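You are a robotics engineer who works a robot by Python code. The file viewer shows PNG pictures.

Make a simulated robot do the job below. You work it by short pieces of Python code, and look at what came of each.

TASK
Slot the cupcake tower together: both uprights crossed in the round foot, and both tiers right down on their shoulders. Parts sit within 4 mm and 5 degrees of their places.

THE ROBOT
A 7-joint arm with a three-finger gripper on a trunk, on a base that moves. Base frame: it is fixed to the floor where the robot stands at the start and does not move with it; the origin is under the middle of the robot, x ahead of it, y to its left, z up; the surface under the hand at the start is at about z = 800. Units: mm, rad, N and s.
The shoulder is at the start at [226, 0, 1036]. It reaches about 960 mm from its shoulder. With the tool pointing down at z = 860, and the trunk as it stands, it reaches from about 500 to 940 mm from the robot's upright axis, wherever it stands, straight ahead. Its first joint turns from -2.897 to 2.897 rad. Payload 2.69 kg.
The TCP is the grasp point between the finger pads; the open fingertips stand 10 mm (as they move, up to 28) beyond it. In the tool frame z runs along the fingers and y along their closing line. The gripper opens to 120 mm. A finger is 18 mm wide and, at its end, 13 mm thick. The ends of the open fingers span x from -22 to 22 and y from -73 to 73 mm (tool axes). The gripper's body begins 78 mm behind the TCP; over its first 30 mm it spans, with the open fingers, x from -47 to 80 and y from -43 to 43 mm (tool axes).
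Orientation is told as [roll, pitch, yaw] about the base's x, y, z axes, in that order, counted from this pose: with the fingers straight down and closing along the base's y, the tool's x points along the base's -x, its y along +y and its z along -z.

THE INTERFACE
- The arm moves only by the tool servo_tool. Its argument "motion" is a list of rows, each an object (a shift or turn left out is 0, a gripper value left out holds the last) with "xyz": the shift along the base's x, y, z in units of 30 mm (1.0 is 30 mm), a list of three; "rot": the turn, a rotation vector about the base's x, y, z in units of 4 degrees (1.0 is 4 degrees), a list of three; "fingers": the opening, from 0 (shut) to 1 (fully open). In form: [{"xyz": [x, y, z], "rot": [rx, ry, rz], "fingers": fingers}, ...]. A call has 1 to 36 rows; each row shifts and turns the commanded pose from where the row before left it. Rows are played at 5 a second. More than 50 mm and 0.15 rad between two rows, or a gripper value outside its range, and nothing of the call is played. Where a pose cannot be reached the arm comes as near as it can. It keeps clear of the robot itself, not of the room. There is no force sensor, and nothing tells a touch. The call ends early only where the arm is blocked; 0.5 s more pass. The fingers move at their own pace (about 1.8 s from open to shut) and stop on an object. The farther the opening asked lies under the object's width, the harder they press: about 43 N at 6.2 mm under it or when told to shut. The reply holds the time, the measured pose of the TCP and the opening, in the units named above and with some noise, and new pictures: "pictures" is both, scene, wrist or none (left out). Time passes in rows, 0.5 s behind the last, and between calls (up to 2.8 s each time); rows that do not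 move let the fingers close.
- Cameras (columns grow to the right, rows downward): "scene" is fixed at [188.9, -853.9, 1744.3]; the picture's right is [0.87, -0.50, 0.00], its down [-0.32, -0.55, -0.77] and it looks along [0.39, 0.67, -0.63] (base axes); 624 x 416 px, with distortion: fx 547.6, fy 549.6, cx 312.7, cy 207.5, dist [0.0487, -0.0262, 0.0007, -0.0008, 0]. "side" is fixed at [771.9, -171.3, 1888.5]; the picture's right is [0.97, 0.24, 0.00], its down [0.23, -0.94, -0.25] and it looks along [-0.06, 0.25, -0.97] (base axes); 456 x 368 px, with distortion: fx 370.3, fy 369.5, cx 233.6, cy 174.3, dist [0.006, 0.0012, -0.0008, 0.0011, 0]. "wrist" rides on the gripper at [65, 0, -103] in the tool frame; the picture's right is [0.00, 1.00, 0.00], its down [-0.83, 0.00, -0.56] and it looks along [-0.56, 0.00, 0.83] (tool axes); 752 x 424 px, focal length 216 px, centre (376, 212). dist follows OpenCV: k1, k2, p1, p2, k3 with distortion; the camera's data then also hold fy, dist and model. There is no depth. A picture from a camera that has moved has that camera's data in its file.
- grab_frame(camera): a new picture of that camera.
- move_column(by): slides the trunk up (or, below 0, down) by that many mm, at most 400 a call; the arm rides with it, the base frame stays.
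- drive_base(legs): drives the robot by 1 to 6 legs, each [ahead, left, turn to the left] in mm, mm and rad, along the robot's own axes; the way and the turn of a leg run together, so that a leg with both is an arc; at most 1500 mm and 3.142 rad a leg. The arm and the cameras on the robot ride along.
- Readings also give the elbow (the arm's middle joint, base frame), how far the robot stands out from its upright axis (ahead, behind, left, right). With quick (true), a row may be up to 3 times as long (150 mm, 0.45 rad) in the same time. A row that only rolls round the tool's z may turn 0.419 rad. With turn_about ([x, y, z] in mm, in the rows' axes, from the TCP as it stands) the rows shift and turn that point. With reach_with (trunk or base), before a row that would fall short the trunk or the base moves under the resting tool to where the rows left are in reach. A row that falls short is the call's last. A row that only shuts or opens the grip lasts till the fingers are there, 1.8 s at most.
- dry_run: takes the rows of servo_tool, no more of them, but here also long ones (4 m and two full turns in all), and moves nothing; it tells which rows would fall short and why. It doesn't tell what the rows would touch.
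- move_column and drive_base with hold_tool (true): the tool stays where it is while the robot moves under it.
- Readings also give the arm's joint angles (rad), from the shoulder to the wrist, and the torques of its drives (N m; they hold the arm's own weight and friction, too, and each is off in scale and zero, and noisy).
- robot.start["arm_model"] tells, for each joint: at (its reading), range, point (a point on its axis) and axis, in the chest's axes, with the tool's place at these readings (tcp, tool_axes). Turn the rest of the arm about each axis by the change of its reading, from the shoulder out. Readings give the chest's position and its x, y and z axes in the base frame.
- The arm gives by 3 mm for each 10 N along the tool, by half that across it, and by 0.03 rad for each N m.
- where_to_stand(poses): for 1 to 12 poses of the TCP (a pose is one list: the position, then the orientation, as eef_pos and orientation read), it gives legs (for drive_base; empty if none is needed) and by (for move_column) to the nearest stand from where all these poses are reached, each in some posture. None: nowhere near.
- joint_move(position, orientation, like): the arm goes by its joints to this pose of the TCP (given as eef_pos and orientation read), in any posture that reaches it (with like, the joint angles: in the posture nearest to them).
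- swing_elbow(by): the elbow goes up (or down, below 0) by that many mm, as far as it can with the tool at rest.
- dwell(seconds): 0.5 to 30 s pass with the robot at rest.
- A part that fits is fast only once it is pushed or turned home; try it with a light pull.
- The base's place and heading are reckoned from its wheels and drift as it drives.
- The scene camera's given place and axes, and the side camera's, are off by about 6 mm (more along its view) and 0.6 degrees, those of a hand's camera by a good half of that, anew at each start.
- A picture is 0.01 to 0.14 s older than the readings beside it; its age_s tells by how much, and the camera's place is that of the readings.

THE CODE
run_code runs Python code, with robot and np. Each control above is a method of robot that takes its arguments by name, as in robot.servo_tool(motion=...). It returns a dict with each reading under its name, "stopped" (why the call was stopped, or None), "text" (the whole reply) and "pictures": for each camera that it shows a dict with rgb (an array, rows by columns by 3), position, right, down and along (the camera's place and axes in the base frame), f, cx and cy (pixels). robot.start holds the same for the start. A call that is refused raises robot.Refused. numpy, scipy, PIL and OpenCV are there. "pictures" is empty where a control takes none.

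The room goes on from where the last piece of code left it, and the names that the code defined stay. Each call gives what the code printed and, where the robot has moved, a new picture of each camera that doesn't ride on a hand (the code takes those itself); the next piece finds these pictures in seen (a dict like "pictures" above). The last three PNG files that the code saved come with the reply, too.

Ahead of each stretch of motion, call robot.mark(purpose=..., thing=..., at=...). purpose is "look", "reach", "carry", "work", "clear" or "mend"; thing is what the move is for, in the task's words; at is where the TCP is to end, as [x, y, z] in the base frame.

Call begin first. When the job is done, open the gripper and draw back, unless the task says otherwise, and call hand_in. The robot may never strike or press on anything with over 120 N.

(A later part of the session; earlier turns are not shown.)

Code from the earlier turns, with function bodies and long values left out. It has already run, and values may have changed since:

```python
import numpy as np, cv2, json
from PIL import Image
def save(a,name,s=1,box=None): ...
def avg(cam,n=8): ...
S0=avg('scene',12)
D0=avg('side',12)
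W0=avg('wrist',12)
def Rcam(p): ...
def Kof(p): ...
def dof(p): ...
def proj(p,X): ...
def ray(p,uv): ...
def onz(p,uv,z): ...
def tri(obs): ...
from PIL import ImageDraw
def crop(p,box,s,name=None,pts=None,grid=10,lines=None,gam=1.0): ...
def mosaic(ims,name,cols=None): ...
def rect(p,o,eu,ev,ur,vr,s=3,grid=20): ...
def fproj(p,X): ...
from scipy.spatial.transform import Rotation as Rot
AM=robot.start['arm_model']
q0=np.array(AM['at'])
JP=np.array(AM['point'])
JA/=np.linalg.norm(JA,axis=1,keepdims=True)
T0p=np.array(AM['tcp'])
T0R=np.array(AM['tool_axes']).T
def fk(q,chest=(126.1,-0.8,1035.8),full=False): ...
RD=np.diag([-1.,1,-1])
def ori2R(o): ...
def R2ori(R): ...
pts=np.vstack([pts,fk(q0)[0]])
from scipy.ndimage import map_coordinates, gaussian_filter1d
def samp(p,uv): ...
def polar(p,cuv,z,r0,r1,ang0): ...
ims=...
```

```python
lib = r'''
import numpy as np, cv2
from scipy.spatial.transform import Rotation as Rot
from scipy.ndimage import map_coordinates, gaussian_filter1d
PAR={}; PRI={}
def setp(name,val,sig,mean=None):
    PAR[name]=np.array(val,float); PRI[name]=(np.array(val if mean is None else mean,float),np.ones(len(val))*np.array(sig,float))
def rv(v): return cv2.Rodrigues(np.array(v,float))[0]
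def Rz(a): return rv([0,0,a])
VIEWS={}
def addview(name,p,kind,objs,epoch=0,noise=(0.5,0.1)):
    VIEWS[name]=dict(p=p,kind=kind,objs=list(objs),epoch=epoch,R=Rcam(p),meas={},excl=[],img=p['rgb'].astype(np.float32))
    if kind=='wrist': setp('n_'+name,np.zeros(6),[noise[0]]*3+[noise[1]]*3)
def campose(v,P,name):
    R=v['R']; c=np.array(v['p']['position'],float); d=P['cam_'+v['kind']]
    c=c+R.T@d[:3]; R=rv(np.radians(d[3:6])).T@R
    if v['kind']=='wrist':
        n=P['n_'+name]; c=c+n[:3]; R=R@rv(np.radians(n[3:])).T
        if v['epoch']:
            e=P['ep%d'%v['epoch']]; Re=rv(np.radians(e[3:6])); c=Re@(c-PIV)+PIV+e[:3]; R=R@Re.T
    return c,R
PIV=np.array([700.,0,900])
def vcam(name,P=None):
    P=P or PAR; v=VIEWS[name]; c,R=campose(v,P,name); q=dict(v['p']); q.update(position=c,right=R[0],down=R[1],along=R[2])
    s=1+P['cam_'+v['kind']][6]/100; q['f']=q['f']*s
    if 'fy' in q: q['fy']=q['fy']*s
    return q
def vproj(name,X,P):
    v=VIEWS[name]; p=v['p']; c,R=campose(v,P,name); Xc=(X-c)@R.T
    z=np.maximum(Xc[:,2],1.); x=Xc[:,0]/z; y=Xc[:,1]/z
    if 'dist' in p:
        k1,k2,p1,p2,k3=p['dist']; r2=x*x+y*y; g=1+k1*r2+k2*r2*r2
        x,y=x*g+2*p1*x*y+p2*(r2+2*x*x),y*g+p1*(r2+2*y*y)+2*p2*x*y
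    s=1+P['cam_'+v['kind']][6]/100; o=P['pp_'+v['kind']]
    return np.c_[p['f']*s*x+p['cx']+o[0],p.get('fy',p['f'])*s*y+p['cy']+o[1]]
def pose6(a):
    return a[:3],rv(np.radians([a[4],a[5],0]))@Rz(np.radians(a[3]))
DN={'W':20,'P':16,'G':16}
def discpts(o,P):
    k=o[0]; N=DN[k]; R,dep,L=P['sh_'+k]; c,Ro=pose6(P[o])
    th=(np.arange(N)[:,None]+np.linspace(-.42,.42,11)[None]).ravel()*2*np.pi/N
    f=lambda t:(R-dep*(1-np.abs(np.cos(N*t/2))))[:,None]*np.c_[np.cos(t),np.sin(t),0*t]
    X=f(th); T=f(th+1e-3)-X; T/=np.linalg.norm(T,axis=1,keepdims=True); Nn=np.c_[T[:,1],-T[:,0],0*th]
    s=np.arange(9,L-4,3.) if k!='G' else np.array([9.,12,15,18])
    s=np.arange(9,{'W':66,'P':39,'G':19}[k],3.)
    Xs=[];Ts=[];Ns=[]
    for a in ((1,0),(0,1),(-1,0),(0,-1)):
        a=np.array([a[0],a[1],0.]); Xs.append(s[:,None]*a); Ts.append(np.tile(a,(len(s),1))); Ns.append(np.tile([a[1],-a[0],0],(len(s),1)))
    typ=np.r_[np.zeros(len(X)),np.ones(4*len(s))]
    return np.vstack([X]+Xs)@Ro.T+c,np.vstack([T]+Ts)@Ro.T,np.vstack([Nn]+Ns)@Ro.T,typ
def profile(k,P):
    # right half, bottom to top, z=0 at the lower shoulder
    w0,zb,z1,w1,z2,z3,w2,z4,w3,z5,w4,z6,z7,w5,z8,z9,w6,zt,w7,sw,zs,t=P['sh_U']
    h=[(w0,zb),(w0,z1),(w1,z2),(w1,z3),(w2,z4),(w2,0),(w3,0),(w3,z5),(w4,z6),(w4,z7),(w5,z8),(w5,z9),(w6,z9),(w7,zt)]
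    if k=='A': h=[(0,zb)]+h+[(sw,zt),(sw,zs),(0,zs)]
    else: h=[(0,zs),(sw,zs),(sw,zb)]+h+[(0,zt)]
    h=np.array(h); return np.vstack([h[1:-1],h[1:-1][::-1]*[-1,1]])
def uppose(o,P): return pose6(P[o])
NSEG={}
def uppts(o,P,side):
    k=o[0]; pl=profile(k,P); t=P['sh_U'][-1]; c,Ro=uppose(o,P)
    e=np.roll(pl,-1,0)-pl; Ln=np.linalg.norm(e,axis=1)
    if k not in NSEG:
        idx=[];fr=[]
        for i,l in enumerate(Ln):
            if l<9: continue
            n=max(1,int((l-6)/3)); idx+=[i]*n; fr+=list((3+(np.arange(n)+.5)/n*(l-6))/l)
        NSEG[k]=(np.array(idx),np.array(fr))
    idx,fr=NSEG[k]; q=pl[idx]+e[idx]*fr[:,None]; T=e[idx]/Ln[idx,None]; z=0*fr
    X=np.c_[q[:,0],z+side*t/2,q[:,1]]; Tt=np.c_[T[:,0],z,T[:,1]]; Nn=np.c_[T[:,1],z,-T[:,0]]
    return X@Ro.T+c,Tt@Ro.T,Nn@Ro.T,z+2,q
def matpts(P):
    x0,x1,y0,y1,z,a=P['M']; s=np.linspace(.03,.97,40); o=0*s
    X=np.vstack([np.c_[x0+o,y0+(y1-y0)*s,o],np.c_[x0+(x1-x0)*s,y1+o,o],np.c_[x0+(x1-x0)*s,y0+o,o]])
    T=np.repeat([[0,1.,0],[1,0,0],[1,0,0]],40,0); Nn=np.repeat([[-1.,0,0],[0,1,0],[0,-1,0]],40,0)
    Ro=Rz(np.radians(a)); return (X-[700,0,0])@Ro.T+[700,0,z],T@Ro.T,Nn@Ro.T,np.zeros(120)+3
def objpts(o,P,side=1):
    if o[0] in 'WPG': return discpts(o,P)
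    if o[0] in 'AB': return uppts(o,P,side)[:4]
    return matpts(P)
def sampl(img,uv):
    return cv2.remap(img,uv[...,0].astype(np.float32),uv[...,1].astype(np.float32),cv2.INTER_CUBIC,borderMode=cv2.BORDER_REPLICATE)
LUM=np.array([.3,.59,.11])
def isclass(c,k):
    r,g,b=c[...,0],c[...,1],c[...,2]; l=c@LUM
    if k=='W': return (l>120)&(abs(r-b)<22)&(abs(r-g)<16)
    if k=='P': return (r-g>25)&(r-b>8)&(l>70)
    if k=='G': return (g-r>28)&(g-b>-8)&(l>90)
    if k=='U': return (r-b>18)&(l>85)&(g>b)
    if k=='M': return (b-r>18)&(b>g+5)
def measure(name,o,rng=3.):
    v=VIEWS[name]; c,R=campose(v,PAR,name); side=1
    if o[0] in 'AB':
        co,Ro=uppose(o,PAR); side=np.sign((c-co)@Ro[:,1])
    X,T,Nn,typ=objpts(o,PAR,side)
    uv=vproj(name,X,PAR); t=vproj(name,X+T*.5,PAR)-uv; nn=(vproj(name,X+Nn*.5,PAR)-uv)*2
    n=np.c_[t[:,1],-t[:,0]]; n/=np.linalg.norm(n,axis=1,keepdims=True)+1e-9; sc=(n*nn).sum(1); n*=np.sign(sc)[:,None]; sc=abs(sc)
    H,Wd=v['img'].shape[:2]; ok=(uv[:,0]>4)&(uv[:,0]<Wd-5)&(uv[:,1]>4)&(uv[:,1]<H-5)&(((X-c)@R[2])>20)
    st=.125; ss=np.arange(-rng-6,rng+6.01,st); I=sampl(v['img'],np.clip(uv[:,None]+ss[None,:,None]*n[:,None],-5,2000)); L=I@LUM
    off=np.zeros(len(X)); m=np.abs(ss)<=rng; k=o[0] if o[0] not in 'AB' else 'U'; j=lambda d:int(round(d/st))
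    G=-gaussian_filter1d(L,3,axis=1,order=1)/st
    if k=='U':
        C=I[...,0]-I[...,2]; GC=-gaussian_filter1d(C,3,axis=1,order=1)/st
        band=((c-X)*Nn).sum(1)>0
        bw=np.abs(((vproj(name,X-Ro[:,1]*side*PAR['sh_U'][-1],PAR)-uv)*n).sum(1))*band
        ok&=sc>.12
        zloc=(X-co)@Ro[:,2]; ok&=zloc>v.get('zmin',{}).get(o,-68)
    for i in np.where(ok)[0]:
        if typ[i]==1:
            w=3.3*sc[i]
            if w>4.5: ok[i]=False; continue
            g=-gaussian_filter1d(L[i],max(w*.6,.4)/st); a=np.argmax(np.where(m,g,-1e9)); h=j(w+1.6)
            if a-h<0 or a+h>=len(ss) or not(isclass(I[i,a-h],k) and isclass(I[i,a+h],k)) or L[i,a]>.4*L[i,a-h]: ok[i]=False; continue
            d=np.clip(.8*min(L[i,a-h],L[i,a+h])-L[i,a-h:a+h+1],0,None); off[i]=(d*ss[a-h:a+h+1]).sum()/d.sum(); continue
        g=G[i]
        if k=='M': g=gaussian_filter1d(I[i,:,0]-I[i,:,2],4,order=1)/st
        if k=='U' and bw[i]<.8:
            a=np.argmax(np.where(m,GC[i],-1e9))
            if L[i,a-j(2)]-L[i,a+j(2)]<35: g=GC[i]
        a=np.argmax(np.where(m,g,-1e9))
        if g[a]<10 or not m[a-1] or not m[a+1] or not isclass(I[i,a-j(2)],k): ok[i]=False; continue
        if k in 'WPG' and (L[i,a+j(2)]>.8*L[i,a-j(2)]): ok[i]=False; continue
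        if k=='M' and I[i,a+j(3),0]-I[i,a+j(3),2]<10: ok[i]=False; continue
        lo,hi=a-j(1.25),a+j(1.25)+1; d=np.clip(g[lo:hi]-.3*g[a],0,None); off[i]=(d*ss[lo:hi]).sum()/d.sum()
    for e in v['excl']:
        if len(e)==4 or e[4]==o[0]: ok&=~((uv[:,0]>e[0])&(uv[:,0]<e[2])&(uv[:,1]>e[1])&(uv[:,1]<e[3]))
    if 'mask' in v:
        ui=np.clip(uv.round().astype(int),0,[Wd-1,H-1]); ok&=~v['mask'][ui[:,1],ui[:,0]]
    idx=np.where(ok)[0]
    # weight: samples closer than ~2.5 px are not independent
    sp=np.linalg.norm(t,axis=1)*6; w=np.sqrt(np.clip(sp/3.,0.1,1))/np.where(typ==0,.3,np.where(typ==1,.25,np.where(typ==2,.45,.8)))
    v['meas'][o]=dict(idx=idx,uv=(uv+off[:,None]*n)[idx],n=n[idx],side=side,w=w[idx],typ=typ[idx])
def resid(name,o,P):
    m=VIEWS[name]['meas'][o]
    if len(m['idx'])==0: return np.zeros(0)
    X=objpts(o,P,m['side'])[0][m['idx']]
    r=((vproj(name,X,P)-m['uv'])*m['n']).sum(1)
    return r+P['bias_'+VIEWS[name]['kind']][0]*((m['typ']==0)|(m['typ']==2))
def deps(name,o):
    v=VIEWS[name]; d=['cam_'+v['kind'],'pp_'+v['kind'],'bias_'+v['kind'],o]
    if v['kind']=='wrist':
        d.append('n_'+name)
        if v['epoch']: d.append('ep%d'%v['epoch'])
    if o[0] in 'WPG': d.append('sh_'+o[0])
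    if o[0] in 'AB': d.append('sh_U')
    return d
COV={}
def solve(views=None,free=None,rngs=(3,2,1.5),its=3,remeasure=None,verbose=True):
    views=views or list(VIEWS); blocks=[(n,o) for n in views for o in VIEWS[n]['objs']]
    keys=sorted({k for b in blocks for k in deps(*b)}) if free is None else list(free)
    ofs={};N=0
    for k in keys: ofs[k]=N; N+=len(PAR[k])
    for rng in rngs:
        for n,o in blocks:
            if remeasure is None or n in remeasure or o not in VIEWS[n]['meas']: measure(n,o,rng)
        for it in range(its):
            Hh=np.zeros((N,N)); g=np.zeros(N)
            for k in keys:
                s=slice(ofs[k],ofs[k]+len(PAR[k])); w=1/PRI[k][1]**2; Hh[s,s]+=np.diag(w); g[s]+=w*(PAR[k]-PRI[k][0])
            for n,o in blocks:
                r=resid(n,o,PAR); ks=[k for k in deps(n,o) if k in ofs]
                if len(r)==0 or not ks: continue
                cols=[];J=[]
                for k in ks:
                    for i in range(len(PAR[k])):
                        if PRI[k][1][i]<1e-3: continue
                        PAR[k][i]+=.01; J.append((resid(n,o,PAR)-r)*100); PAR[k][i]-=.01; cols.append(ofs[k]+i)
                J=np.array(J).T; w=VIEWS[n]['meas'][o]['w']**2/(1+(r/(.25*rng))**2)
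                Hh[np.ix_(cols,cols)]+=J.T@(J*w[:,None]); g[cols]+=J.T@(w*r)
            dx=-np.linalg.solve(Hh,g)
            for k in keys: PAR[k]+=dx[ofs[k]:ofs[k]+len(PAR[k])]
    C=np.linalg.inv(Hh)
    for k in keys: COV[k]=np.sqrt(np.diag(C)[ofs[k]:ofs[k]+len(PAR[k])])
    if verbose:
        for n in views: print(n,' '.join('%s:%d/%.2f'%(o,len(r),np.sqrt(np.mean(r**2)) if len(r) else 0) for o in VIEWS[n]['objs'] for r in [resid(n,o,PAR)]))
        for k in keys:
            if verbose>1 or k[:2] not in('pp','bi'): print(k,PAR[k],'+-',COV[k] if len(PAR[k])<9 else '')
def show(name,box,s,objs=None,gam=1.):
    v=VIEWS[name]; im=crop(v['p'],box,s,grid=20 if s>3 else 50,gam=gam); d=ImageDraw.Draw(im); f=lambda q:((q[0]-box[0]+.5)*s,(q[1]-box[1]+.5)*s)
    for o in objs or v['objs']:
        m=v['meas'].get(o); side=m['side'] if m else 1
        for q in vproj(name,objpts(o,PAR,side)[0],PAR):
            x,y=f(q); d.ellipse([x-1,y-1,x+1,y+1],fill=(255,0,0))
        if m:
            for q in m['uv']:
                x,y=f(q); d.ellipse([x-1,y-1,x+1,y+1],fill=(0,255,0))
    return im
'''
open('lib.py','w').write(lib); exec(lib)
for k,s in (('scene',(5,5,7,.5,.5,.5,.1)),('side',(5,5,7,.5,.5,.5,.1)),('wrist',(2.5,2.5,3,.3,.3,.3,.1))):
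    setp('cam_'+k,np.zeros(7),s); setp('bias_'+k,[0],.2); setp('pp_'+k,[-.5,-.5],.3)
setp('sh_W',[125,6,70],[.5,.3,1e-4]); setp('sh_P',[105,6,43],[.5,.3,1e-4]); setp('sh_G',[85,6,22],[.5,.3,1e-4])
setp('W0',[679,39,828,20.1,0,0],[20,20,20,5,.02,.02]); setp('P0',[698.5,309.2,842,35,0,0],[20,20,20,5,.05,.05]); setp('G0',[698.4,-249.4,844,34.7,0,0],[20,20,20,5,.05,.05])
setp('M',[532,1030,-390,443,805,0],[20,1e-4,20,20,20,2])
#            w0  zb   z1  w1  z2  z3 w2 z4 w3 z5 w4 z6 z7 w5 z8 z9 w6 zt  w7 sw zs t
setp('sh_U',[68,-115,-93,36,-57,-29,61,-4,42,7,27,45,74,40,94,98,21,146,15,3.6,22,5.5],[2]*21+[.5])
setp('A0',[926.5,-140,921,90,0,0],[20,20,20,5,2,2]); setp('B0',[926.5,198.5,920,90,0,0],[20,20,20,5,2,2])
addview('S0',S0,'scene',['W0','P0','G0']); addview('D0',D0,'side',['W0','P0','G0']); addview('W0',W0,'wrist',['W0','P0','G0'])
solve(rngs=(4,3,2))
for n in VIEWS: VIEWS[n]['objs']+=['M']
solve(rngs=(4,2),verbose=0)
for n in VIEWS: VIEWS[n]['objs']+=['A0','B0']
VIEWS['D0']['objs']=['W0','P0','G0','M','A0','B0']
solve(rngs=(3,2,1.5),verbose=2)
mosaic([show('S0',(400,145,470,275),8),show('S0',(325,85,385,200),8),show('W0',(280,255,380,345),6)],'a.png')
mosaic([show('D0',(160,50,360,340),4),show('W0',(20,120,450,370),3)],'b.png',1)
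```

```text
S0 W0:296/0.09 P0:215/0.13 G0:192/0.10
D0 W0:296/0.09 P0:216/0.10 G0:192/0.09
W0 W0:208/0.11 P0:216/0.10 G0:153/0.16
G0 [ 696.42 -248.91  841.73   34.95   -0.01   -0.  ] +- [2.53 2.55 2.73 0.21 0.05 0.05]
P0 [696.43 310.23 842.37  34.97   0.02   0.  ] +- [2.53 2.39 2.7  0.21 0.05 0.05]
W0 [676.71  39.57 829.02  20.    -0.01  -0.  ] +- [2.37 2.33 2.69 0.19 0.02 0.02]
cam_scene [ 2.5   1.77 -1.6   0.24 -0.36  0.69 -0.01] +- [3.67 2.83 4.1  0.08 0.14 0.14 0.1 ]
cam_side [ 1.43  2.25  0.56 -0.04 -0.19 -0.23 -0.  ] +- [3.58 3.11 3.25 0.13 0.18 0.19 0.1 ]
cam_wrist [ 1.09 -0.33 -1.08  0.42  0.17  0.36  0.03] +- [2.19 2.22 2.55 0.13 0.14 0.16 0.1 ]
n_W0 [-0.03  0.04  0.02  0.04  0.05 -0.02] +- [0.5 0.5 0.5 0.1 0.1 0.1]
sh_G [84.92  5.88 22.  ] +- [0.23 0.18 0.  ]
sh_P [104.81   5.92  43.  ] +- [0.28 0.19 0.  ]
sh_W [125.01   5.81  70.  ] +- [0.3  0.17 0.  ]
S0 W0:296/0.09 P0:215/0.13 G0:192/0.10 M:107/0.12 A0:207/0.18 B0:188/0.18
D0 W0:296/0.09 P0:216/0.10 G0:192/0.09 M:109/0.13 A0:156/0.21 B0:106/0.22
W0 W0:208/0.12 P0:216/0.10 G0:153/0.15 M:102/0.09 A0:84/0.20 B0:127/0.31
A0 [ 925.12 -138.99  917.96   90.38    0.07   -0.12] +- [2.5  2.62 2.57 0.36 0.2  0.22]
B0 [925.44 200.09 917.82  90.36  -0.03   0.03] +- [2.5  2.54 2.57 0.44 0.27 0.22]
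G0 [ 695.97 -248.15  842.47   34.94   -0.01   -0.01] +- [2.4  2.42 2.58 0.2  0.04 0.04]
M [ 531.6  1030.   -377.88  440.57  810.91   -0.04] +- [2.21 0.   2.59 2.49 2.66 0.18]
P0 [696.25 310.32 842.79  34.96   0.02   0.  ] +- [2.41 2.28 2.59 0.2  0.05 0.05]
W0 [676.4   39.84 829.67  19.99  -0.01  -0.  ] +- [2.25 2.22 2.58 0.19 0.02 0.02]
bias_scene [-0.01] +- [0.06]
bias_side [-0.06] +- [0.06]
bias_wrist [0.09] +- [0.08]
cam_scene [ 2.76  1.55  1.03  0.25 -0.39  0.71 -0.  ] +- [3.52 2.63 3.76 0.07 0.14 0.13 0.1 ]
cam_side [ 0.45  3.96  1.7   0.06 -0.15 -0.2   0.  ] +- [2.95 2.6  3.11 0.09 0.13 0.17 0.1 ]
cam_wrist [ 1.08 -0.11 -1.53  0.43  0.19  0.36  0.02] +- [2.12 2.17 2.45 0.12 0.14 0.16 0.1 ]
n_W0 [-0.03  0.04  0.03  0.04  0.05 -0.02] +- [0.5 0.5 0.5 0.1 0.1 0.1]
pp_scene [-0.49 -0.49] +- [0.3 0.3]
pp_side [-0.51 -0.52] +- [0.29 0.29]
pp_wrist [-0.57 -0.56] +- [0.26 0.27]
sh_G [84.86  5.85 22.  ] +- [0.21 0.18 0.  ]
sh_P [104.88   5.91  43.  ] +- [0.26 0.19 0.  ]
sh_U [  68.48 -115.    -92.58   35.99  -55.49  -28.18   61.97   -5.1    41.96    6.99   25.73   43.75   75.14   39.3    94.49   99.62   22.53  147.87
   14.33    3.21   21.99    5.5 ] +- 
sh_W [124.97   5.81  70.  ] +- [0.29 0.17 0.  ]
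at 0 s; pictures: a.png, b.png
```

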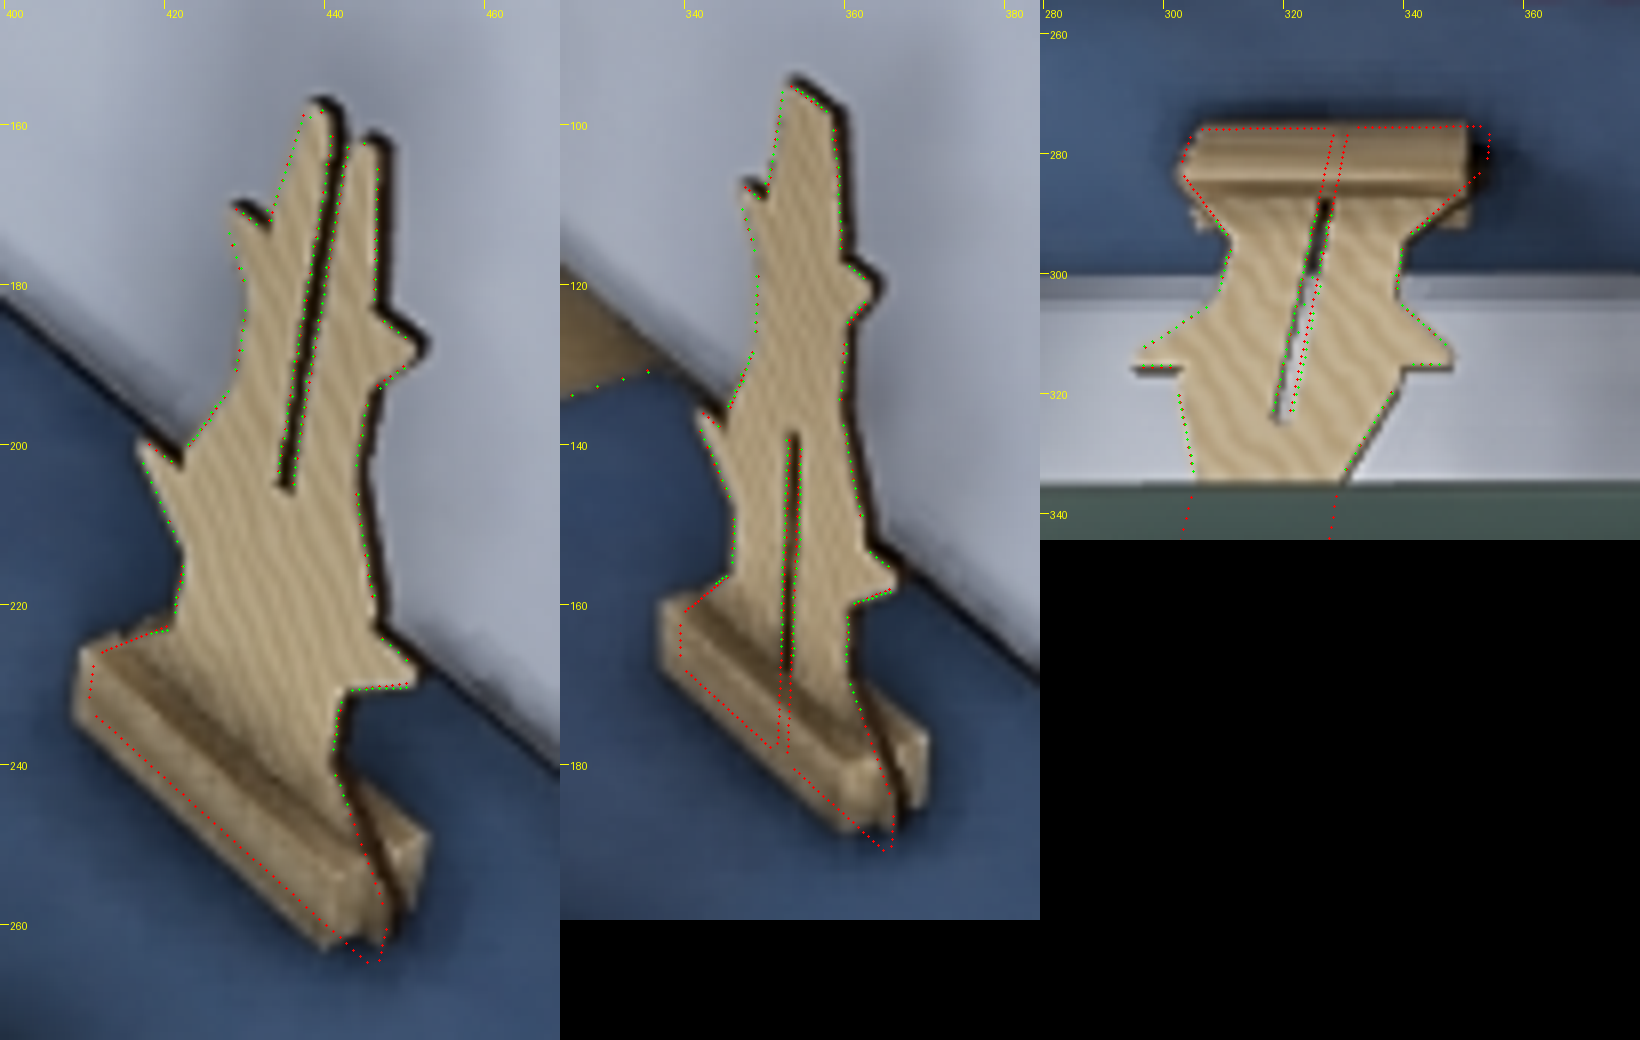

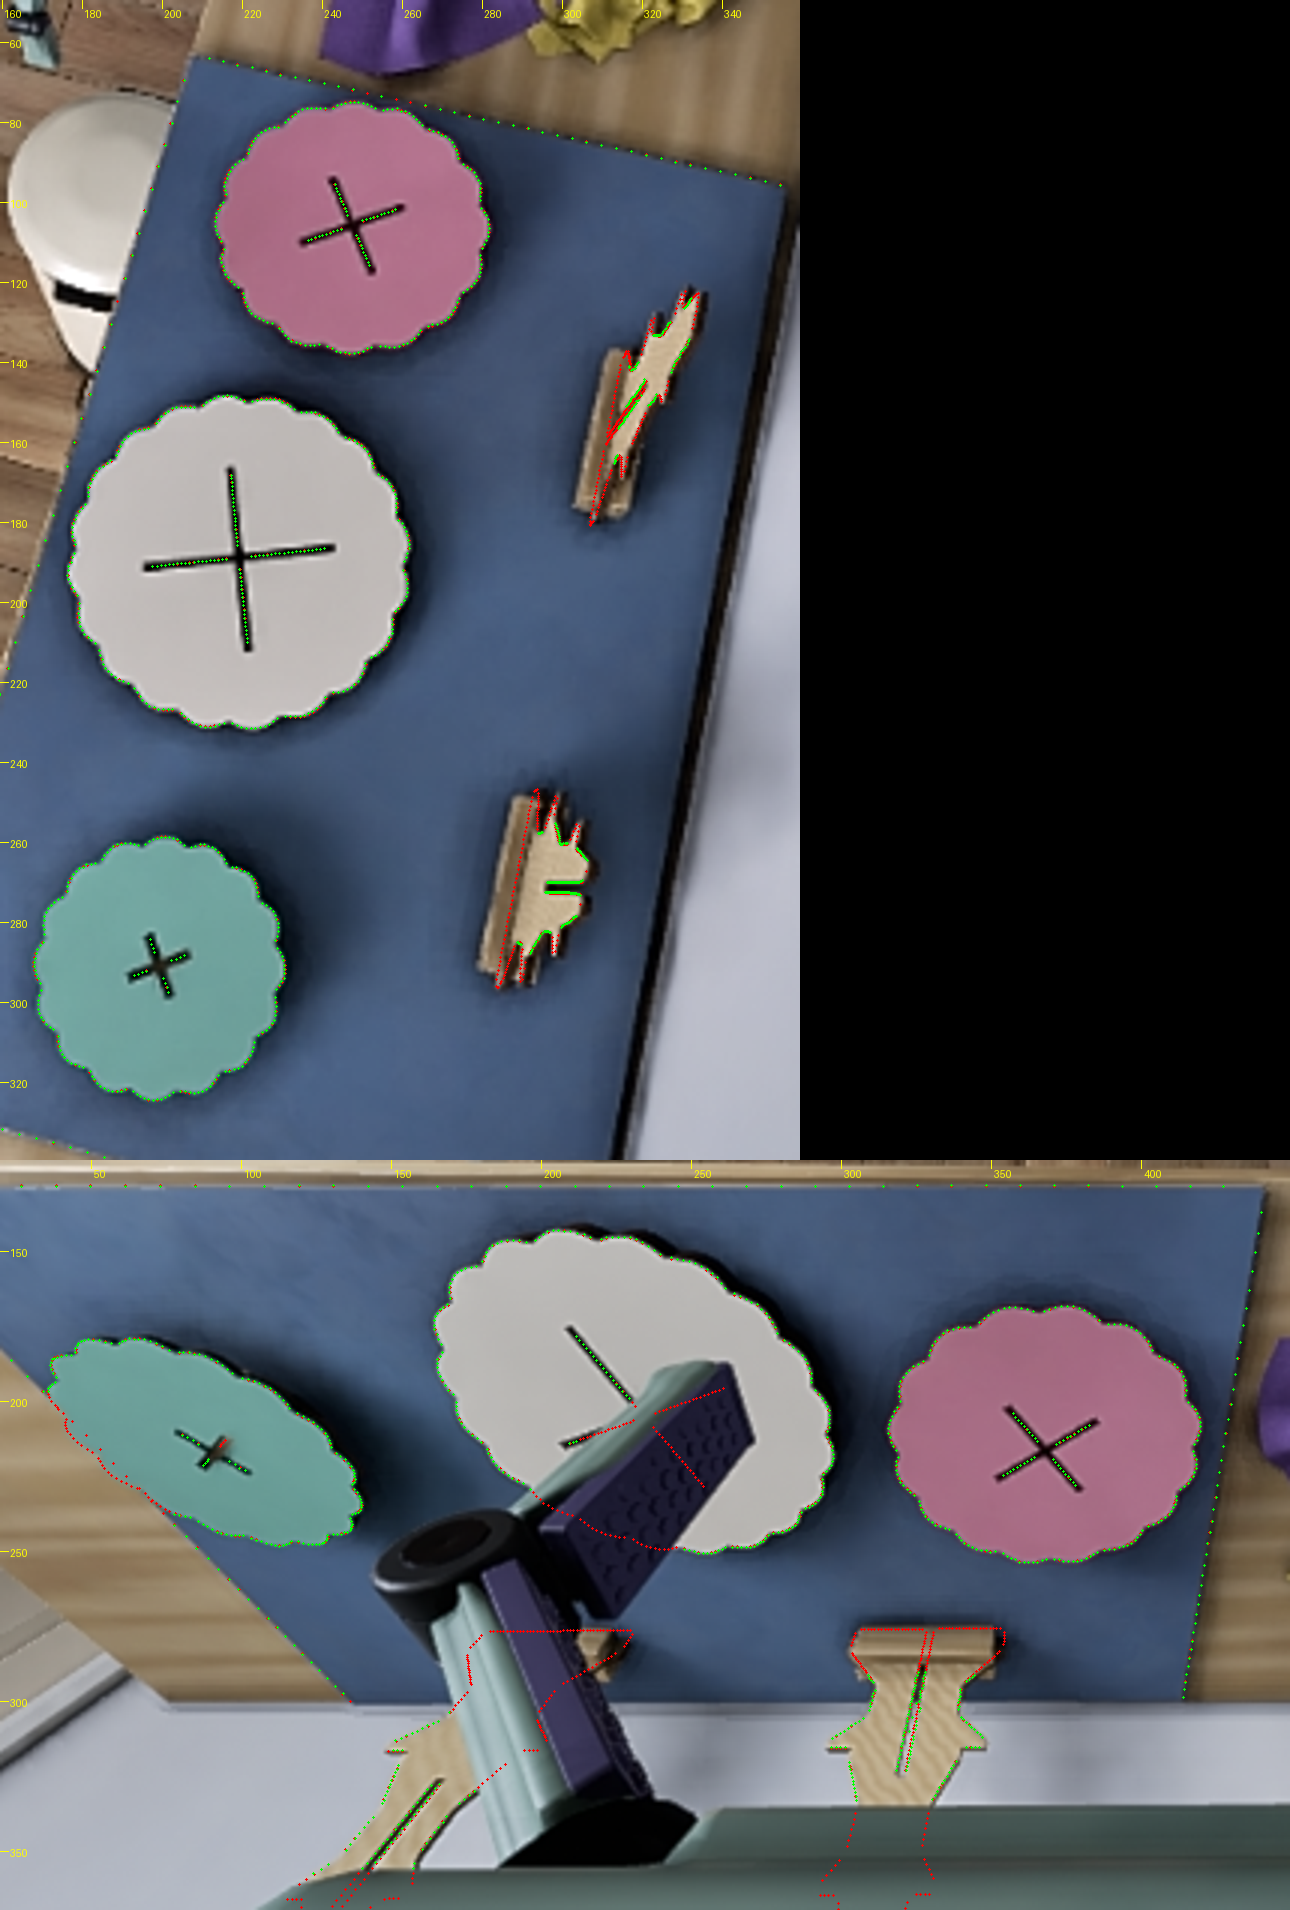

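```python
from scipy.interpolate import PchipInterpolator
def toolR(yaw,tilt=0,roll=0):
    # yaw: heading of the side away from the camera; tilt: fingers lean that way from straight down (deg)
    return Rz(np.radians(yaw))@rv([0,-np.radians(tilt),0])@RD@Rz(np.radians(roll))
CMD=dict(p=np.array(robot.start['eef_pos']),R=ori2R(robot.start['orientation']),f=1.0)
def path(wps,start=None,v=38,w=.115,ease=2.5,nmin=1):
    st=start or CMD
    Ps=[st['p']]+[np.array(x[0],float) for x in wps]; Rs=[st['R']]; Fs=[st['f']]
    for x in wps:
        Rs.append(x[1] if len(x)>1 and x[1] is not None else Rs[-1]); Fs.append(x[2] if len(x)>2 and x[2] is not None else Fs[-1])
    dR=[Rot.from_matrix(Rs[i+1]@Rs[i].T).as_rotvec() for i in range(len(wps))]
    d=[max(np.linalg.norm(Ps[i+1]-Ps[i])/v,np.linalg.norm(dR[i])/w,1e-3) for i in range(len(wps))]
    s=np.r_[0,np.cumsum(d)]
    sp=PchipInterpolator(s,np.array(Ps)) if len(wps)>1 else (lambda t:Ps[0]+(Ps[1]-Ps[0])*t/s[-1])
    def pose(t):
        i=min(np.searchsorted(s,t,side='right')-1,len(wps)-1); a=(t-s[i])/d[i]
        return np.array(sp(t)),rv(dR[i]*a)@Rs[i],Fs[i]+(Fs[i+1]-Fs[i])*a
    tt=np.linspace(0,s[-1],400); pp=[pose(t) for t in tt]
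    c=np.r_[0,np.cumsum([max(np.linalg.norm(b[0]-a[0])/v,np.arccos(np.clip((np.trace(b[1]@a[1].T)-1)/2,-1,1))/w,1e-6) for a,b in zip(pp[:-1],pp[1:])])]
    n=max(nmin,1)
    while True:
        k=np.arange(n)+.5; sp_=np.minimum(1,np.minimum(k,n-k)/ease) if ease else np.ones(n)
        if sp_.sum()>=c[-1]-1e-9: break
        n+=1
    cs=np.cumsum(sp_)/sp_.sum()*c[-1]
    return [pose(np.interp(x,c,tt)) for x in cs]
def torows(ps,start=None):
    st=start or CMD; p,R=st['p'],st['R']; rows=[]
    for q,Q,f in ps:
        rows.append(dict(xyz=[float(x) for x in (q-p)/30],rot=[float(x) for x in np.degrees(Rot.from_matrix(Q@R.T).as_rotvec())/4],fingers=float(np.clip(f,0,1)))); p,R=q,Q
    return rows
def dry(poses,shift=(0,0,0),start=None):
    ps=[(np.array(x[0],float)-shift,x[1],.5) for x in poses]
    r=robot.dry_run(motion=torows(ps,start)); print(r['text']); return r
LAST=robot.start
def meas(r=None):
    r=r or LAST; return np.array(r['eef_pos']),ori2R(r['orientation'])
def report(r):
    global LAST; LAST=r; p,R=meas(r)
    print('t',r['t'],'pos',p,'err',p-CMD['p'],'rot err deg',np.degrees(Rot.from_matrix(R@CMD['R'].T).as_rotvec()),'grip',r['grip_width'],'stopped',r['stopped'])
    print('  q',r['joint angles'],'tq',r['joint torques'],'elbow',r['elbow'],'chest',r['chest position'],'base',r['robot x, y, heading'])
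def play(ps,**kw):
    rows=torows(ps); assert len(rows)<=36,len(rows)
    r=robot.servo_tool(motion=rows,**kw); CMD.update(p=ps[-1][0].copy(),R=ps[-1][1].copy(),f=ps[-1][2]); report(r)
    if r['stopped'] or 'short' in r['text']: print(r['text'])
    return r
def go(wps,**kw): return play(path(wps,**kw))
sh=np.array([150,0,0.])
seq=[((925,-139,1115),toolR(90)),((925,-139,1054),toolR(90)),((925,-139,1105),toolR(90)),((676,40,1100),toolR(20)),((676,40,1054),toolR(20)),((676,40,1120),toolR(20)),
((780,260,1130),toolR(-40,15)),((925,310,1000),toolR(-90,45)),((925,242,930),toolR(-90,45)),((925,242,1000),toolR(-90,45)),((800,160,1210),toolR(-80,45)),((662,79,1200),toolR(-70,45)),((662,79,930),toolR(-70,45)),((640,140,990),toolR(-70,45))]
r=dry(seq[:6],sh); print(r.keys())
r=dry(seq,sh)
```

```text
every row is in reach
dict_keys(['stopped', 'text', 'every row is in reach', 'pictures'])
would fall short: row 8 (row 8: joint 6 at its end (1 is at the shoulder); short by 17.0 mm and 0.087 rad; another posture of the arm reaches the last pose; with reach_with the robot looks for a place from which the rows are in reach)
at 0 s; pictures: scene, side
```

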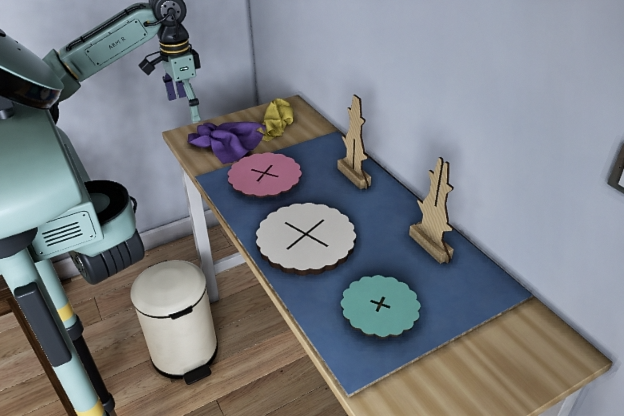

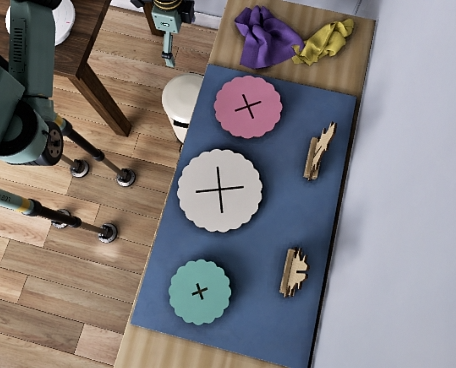

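```python
def seqB(tilt=45):
    return [((925,-139,1115),toolR(90)),((925,-139,1054),toolR(90)),((676,40,1100),toolR(20)),((676,40,1054),toolR(20)),((676,40,1120),toolR(20)),
((800,240,1130),toolR(-45,15)),((925,285,1000),toolR(-90,tilt)),((925,242,930),toolR(-90,tilt)),((925,242,1000),toolR(-90,tilt)),((800,160,1210),toolR(-80,tilt)),((662,79,1200),toolR(-70,tilt)),((662,79,930),toolR(-70,tilt)),((640,140,990),toolR(-70,tilt))]
for sh in [(150,0,0),(170,0,0),(190,0,0),(150,40,0),(170,40,0)]:
    for tilt in (45,40):
        print(sh,tilt,end=' '); r=dry(seqB(tilt),np.array(sh))
print('dark table leg',onz(vcam('D0'),[(127,135),(131,122)],0)); print('top corner',[onz(vcam('D0'),[(75.5,74.5)],z)[0] for z in (600,700,750)])
print(onz(vcam('S0'),[(196,381),(210,372)],20))
```

```text
(150, 0, 0) 45 would fall short: row 7 (row 7: joint 6 at its end (1 is at the shoulder); short by 5.0 mm and 0.017 rad; another posture of the arm reaches the last pose; with reach_with the robot looks for a place from which the rows are in reach)
(150, 0, 0) 40 every row is in reach
(170, 0, 0) 45 every row is in reach
(170, 0, 0) 40 every row is in reach
(190, 0, 0) 45 every row is in reach
(190, 0, 0) 40 every row is in reach
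(150, 40, 0) 45 every row is in reach
(150, 40, 0) 40 every row is in reach
(170, 40, 0) 45 every row is in reach
(170, 40, 0) 40 every row is in reach
dark table leg [[ 36.67 379.66   0.  ]
 [ 34.31 457.13   0.  ]]
top corner [array([  0.34, 392.46, 600.  ]), array([ 60.44, 348.37, 700.  ]), array([ 90.49, 326.32, 750.  ])]
[[382.41 355.25  20.  ]
 [439.25 364.19  20.  ]]
at 0 s; pictures: scene, side
```

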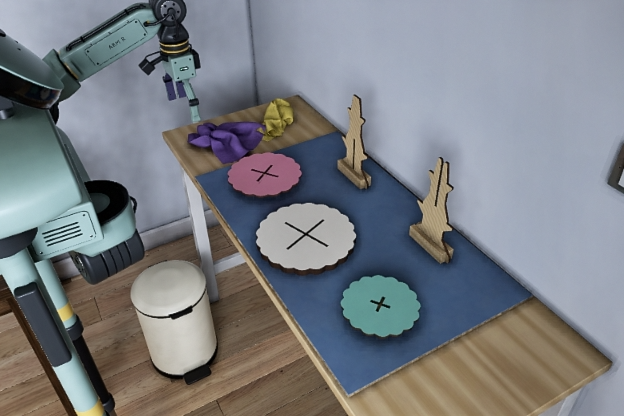

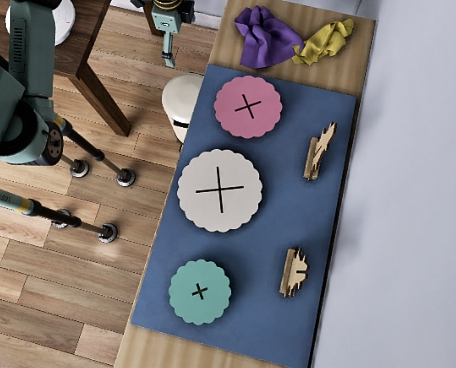

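```python
robot.mark(purpose='reach',thing='upright with the slot at the top',at=[925,-139,1054])
r=robot.drive_base(legs=[[175,0,0]]); print(r['text'])
LAST=r; p,R=meas(r); CMD.update(p=p,R=R)
W1=avg('wrist',6); save(W1['rgb'],'w.png',2)
def mount(p,r):
    t,R=meas(r); return (p['position']-t)@R, np.degrees(Rot.from_matrix(Rcam(p)@R@RC0.T).as_rotvec())
a_=np.arctan2(.5565,.8308); RC0=np.array([[0,1,0],[-np.cos(a_),0,-np.sin(a_)],[-np.sin(a_),0,np.cos(a_)]])
print(mount(W0,robot.start),mount(W1,r))
for i in range(4):
    g=robot.grab_frame(camera='wrist'); print({k:g[k] for k in g if k in('t','eef_pos','orientation')},g['pictures']['wrist']['position'],g['pictures']['wrist']['right'].tolist())
```

```text
t: 1.7
eef_pos: [689.7, 320.5, 1101.7]
orientation: [-0.001, 0.0, -0.002]
grip_width: 120.1
joint angles: [-1.791, 1.944, 1.077, 1.714, -2.047, -1.967, -0.115]
joint torques: [1.84, 14.9, -10.2, -5.14, -0.12, 0.01, 0.0]
elbow: [360.2, 327.4, 1182.7]
trunk travel left (down, up): [-613.0, 0.0]
robot x, y, heading: [176.2, -2.0, -0.004]
stands out: [559.0, 306.0, 405.0, 306.0]
chest position: [303.3, -1.6, 1036.4]
chest axes: [[1.0, -0.0017, -0.0005], [0.0017, 1.0, 0.0], [0.0005, 0.0, 1.0]]
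(array([  64.7,   -0.4, -102.3]), array([ 0.  , -0.24,  0.19])) (array([  65.  ,   -0.93, -102.  ]), array([-0.1 , -0.25,  0.15]))
{} [ 624.7  319.8 1203.7] [-0.0027, 1.0, 0.0012]
{} [ 624.7  319.8 1203.7] [-0.0027, 1.0, 0.0012]
{} [ 624.7  319.8 1203.7] [-0.0027, 1.0, 0.0012]
{} [ 624.7  319.8 1203.7] [-0.0027, 1.0, 0.0012]
at 2 s; pictures: scene, side, w.png
```

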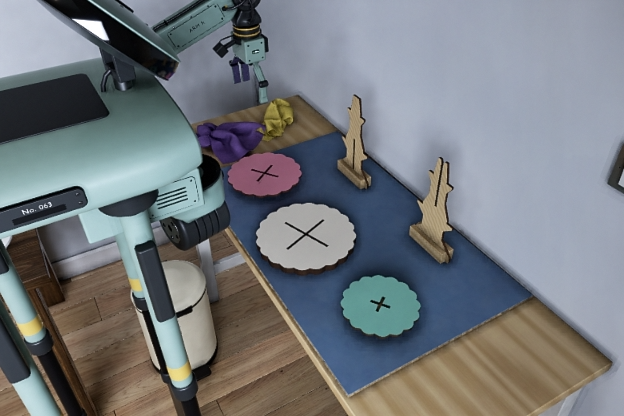

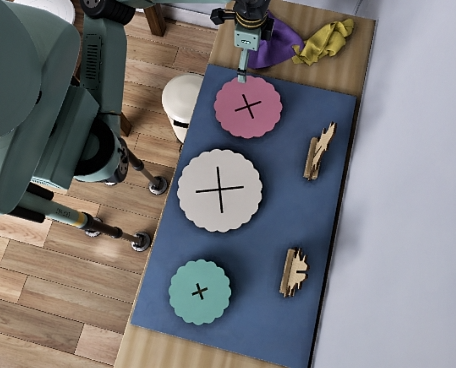

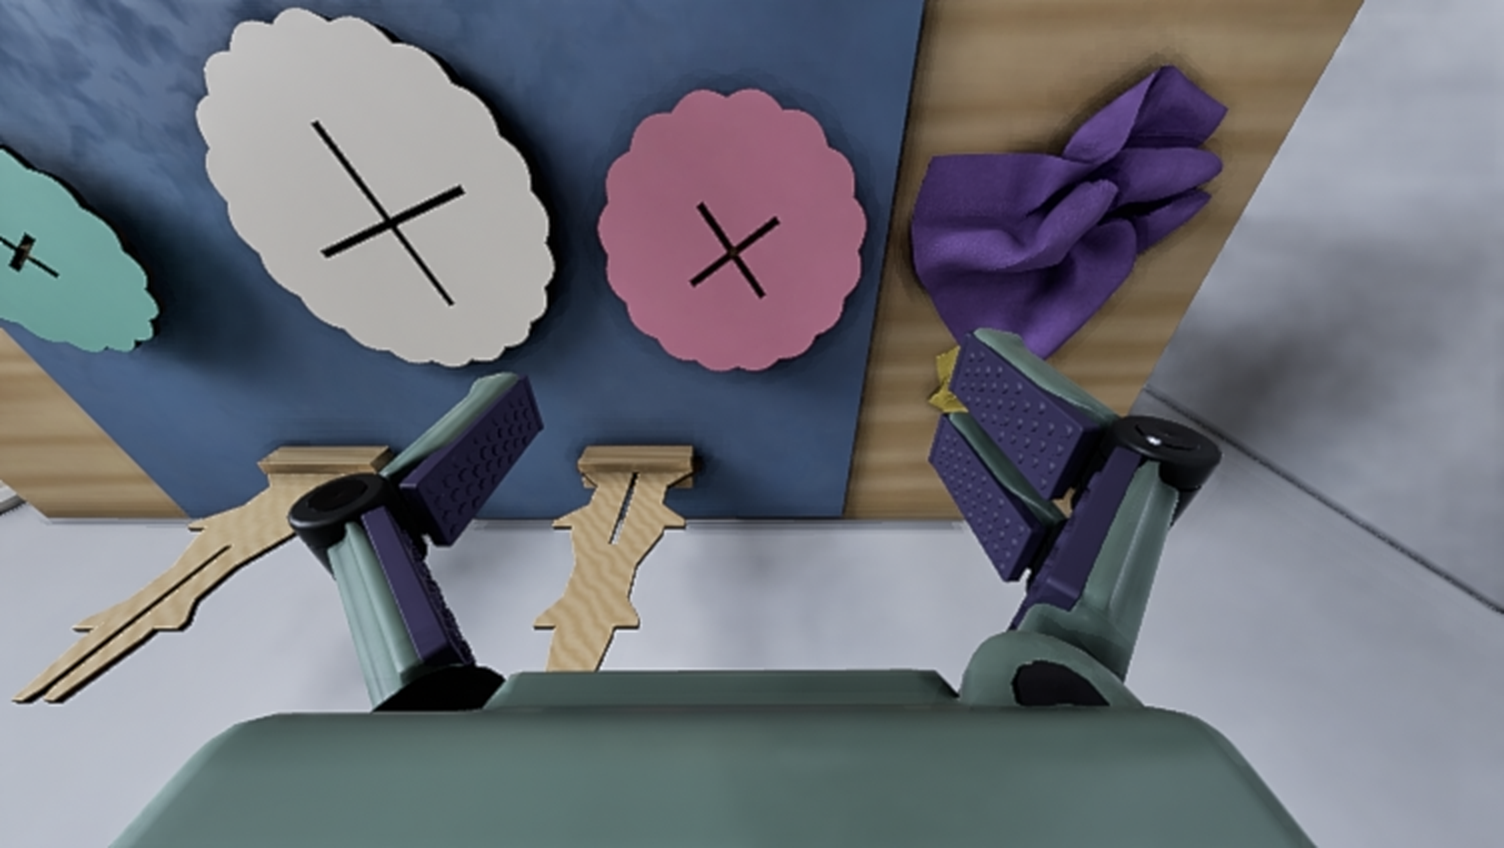

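```python
setp('ep9',np.zeros(6),[3,3,1,.05,.05,.3]); VIEWS['W0']['epoch']=9
addview('W1',W1,'wrist',['W0','P0','G0','M','A0','B0'])
solve(free=['n_W1','ep9','cam_wrist','cam_scene','cam_side','W0','P0','G0','M','A0','B0'],rngs=(4,2),remeasure=['W1'],verbose=0)
solve(rngs=(2,1.5))
a=PAR['A0']
ps=path([((800,60,1125),toolR(50),.65),((a[0],a[1],1115),toolR(90),.35)])
print(len(ps)); print(robot.dry_run(motion=torows(ps))['text'])
robot.mark(purpose='reach',thing='upright with the slot at the top',at=[float(a[0]),float(a[1]),1054])
r=play(ps)
W2=avg('wrist',6); save(W2['rgb'],'w.png',2); print(mount(W2,r))
```

```text
S0 W0:296/0.09 P0:215/0.13 G0:192/0.10 M:107/0.12 A0:208/0.18 B0:190/0.18
D0 W0:296/0.09 P0:216/0.10 G0:192/0.09 M:108/0.14 A0:156/0.20 B0:110/0.25
W0 W0:208/0.12 P0:216/0.10 G0:153/0.15 M:102/0.09 A0:84/0.24 B0:128/0.30
W1 W0:294/0.11 P0:216/0.10 G0:105/0.13 M:58/0.12 A0:185/0.20 B0:181/0.19
A0 [ 927.1  -141.16  917.54   89.86   -0.01   -0.02] +- [2.37 2.4  2.51 0.26 0.13 0.11]
B0 [928.09 198.3  917.53  89.97  -0.04   0.07] +- [2.36 2.34 2.51 0.3  0.1  0.15]
G0 [ 697.17 -250.06  842.37   34.79   -0.02   -0.  ] +- [2.34 2.28 2.55 0.19 0.04 0.04]
M [ 533.23 1030.   -379.99  439.51  810.8    -0.18] +- [2.2  0.   2.44 2.31 2.61 0.18]
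P0 [698.83 309.15 842.64  34.85   0.02   0.01] +- [2.33 2.17 2.55 0.18 0.04 0.05]
W0 [678.33  38.35 829.51  19.86  -0.    -0.  ] +- [2.19 2.12 2.56 0.17 0.02 0.02]
cam_scene [ 2.89  1.95 -0.71  0.25 -0.29  0.8  -0.01] +- [3.55 2.54 3.67 0.07 0.14 0.12 0.1 ]
cam_side [ 1.42  5.03 -0.09  0.03 -0.11 -0.07 -0.01] +- [2.83 2.49 3.   0.08 0.13 0.17 0.1 ]
cam_wrist [ 1.73 -0.57 -1.61  0.44  0.16  0.36  0.07] +- [2.1  2.15 2.45 0.09 0.12 0.15 0.09]
ep9 [ 1.64 -1.38  0.25  0.01  0.02 -0.14] +- [1.07 0.99 0.64 0.05 0.05 0.12]
n_W0 [ 0.05 -0.04  0.06  0.02  0.06 -0.01] +- [0.49 0.49 0.46 0.07 0.08 0.09]
n_W1 [-0.09  0.11 -0.04  0.01 -0.01 -0.01] +- [0.49 0.49 0.46 0.07 0.08 0.09]
sh_G [84.83  5.89 22.  ] +- [0.2  0.15 0.  ]
sh_P [104.77   5.91  43.  ] +- [0.25 0.12 0.  ]
sh_U [  69.02 -115.    -92.1    35.91  -55.31  -27.94   62.01   -5.17   42.14    7.06   25.38   44.04   75.67   39.13   94.63   99.6    22.26  148.19
   13.97    3.41   21.99    5.5 ] +- 
sh_W [124.92   5.83  70.  ] +- [0.28 0.11 0.  ]
17
every row is in reach
t 6.0 pos [ 928.2 -140.6 1116.4] err [1.1  0.56 1.4 ] rot err deg [-0.17  0.   -0.1 ] grip 42.4 stopped None
  q [-0.463, 2.103, 1.396, 1.237, -2.042, -1.881, -2.471] tq [3.15, 17.56, -9.49, -4.92, -0.14, 0.16, 0.01] elbow [691.4, 102.6, 1224.3] chest [302.5, -1.0, 1037.1] base [180.5, -1.5, -0.005]
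(array([  65.7 ,   -0.22, -100.9 ]), array([ 0.04, -0.26,  0.24]))
at 6 s; pictures: scene, side, w.png
```

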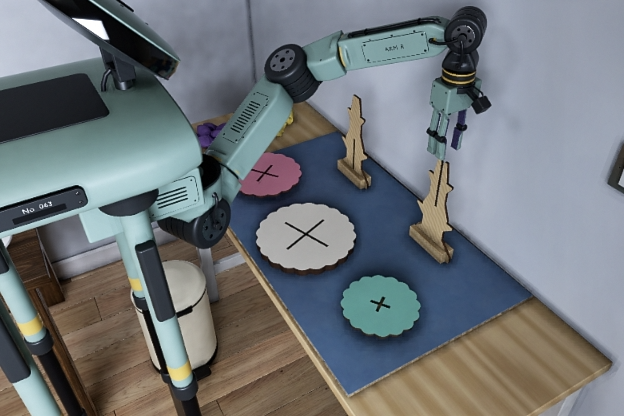

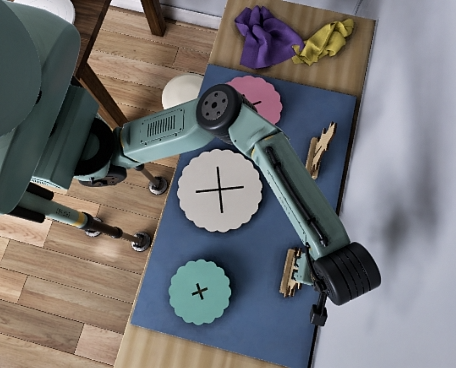

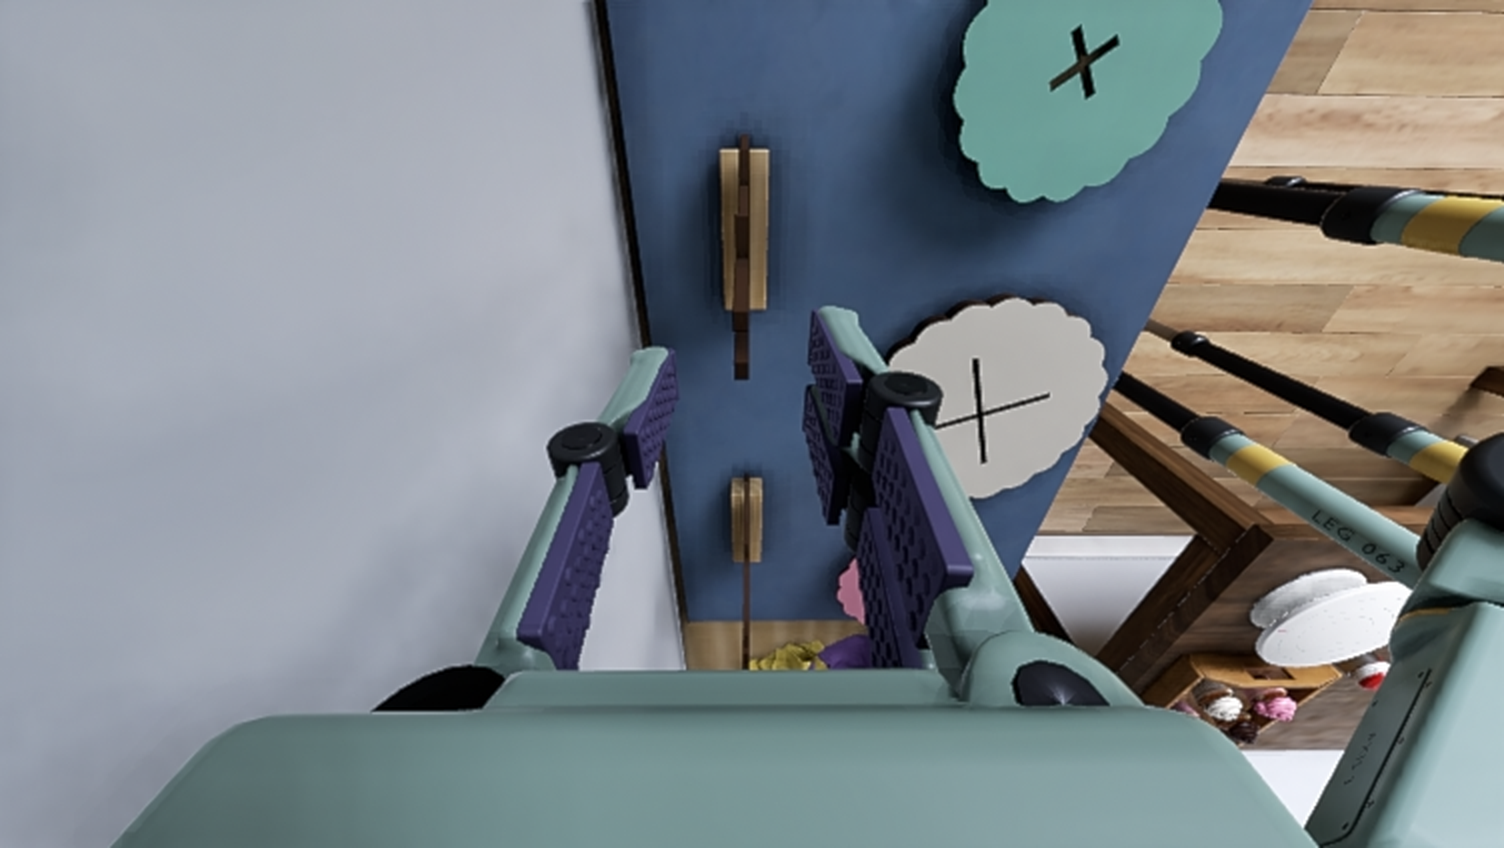

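```python
addview('W2',W2,'wrist',['W0','G0','M'])
solve(free=['n_W2','n_W1','n_W0','ep9','cam_wrist','cam_scene','cam_side','W0','P0','G0','M','A0','B0'],rngs=(4,2),remeasure=['W2'],verbose=0)
solve(rngs=(2,1.5))
def outline(o,side=0,P=None):
    P=P or PAR; pl=profile(o[0],P); c,Ro=uppose(o,P); t=P['sh_U'][-1]
    return np.c_[pl[:,0],pl[:,0]*0+side*t/2,pl[:,1]]@Ro.T+c
def ol(name,o):
    return [vproj(name,np.vstack([X,X[:1]]),PAR) for X in (outline(o,1),outline(o,-1))]
S2=avg('scene',8); D2=avg('side',8)
mosaic([crop(W2,(350,55,395,200),8,gam=.6),crop(W2,(350,55,395,200),8,gam=.6,lines=ol('W2','A0')),crop(W2,(350,225,395,340),8,gam=.6,lines=ol('W2','B0')),crop(S2,(415,50,505,180),8)],'a.png')
crop(W2,(250,140,510,345),6,'b.png',gam=.7)
```

```text
S0 W0:296/0.09 P0:215/0.13 G0:192/0.10 M:106/0.12 A0:209/0.19 B0:189/0.18
D0 W0:296/0.09 P0:216/0.10 G0:192/0.09 M:109/0.14 A0:156/0.20 B0:109/0.25
W0 W0:208/0.12 P0:216/0.10 G0:153/0.16 M:102/0.08 A0:84/0.23 B0:127/0.30
W1 W0:294/0.11 P0:216/0.10 G0:105/0.13 M:59/0.12 A0:185/0.20 B0:181/0.19
W2 W0:211/0.10 G0:124/0.10 M:46/0.29
A0 [ 928.62 -140.59  917.06   89.87   -0.01   -0.02] +- [1.05 0.96 2.43 0.24 0.12 0.11]
B0 [929.48 199.1  917.07  89.97  -0.05   0.07] +- [0.71 0.64 2.44 0.29 0.1  0.15]
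G0 [ 698.57 -249.65  841.84   34.85   -0.02   -0.01] +- [1.37 1.34 2.45 0.15 0.04 0.04]
M [ 534.45 1030.   -379.67  440.44  810.2    -0.15] +- [1.27 0.   1.58 1.16 2.49 0.15]
P0 [700.03 309.96 842.14  34.87   0.02   0.01] +- [0.96 0.99 2.46 0.15 0.04 0.05]
W0 [679.6   38.97 828.99  19.88  -0.    -0.  ] +- [0.99 1.05 2.45 0.15 0.02 0.02]
cam_scene [ 4.01  1.61 -0.54  0.26 -0.3   0.79 -0.01] +- [3.29 2.35 3.44 0.07 0.12 0.11 0.1 ]
cam_side [ 2.7   4.84 -0.28  0.03 -0.11 -0.09 -0.01] +- [2.32 1.82 2.89 0.08 0.12 0.14 0.1 ]
cam_wrist [ 2.61  0.25 -0.76  0.47  0.17  0.37  0.08] +- [1.15 1.55 2.01 0.08 0.1  0.13 0.09]
ep9 [ 1.69 -1.34  0.33  0.01  0.02 -0.12] +- [1.03 0.95 0.62 0.05 0.05 0.11]
n_W0 [ 0.05 -0.04  0.08  0.02  0.04 -0.01] +- [0.49 0.49 0.46 0.07 0.07 0.09]
n_W1 [-0.07  0.09  0.    0.   -0.03  0.02] +- [0.49 0.49 0.41 0.07 0.07 0.07]
n_W2 [-0.05  0.01 -0.06 -0.04  0.02 -0.03] +- [0.49 0.5  0.43 0.07 0.08 0.07]
sh_G [84.88  5.88 22.  ] +- [0.19 0.12 0.  ]
sh_P [104.84   5.92  43.  ] +- [0.24 0.12 0.  ]
sh_U [  69.   -115.    -92.09   35.92  -55.34  -27.95   62.03   -5.19   42.14    7.07   25.4    44.04   75.72   39.08   94.67   99.65   22.25  148.27
   14.01    3.42   21.99    5.5 ] +- 
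sh_W [125.     5.83  70.  ] +- [0.26 0.1  0.  ]
at 6 s; pictures: a.png, b.png
```

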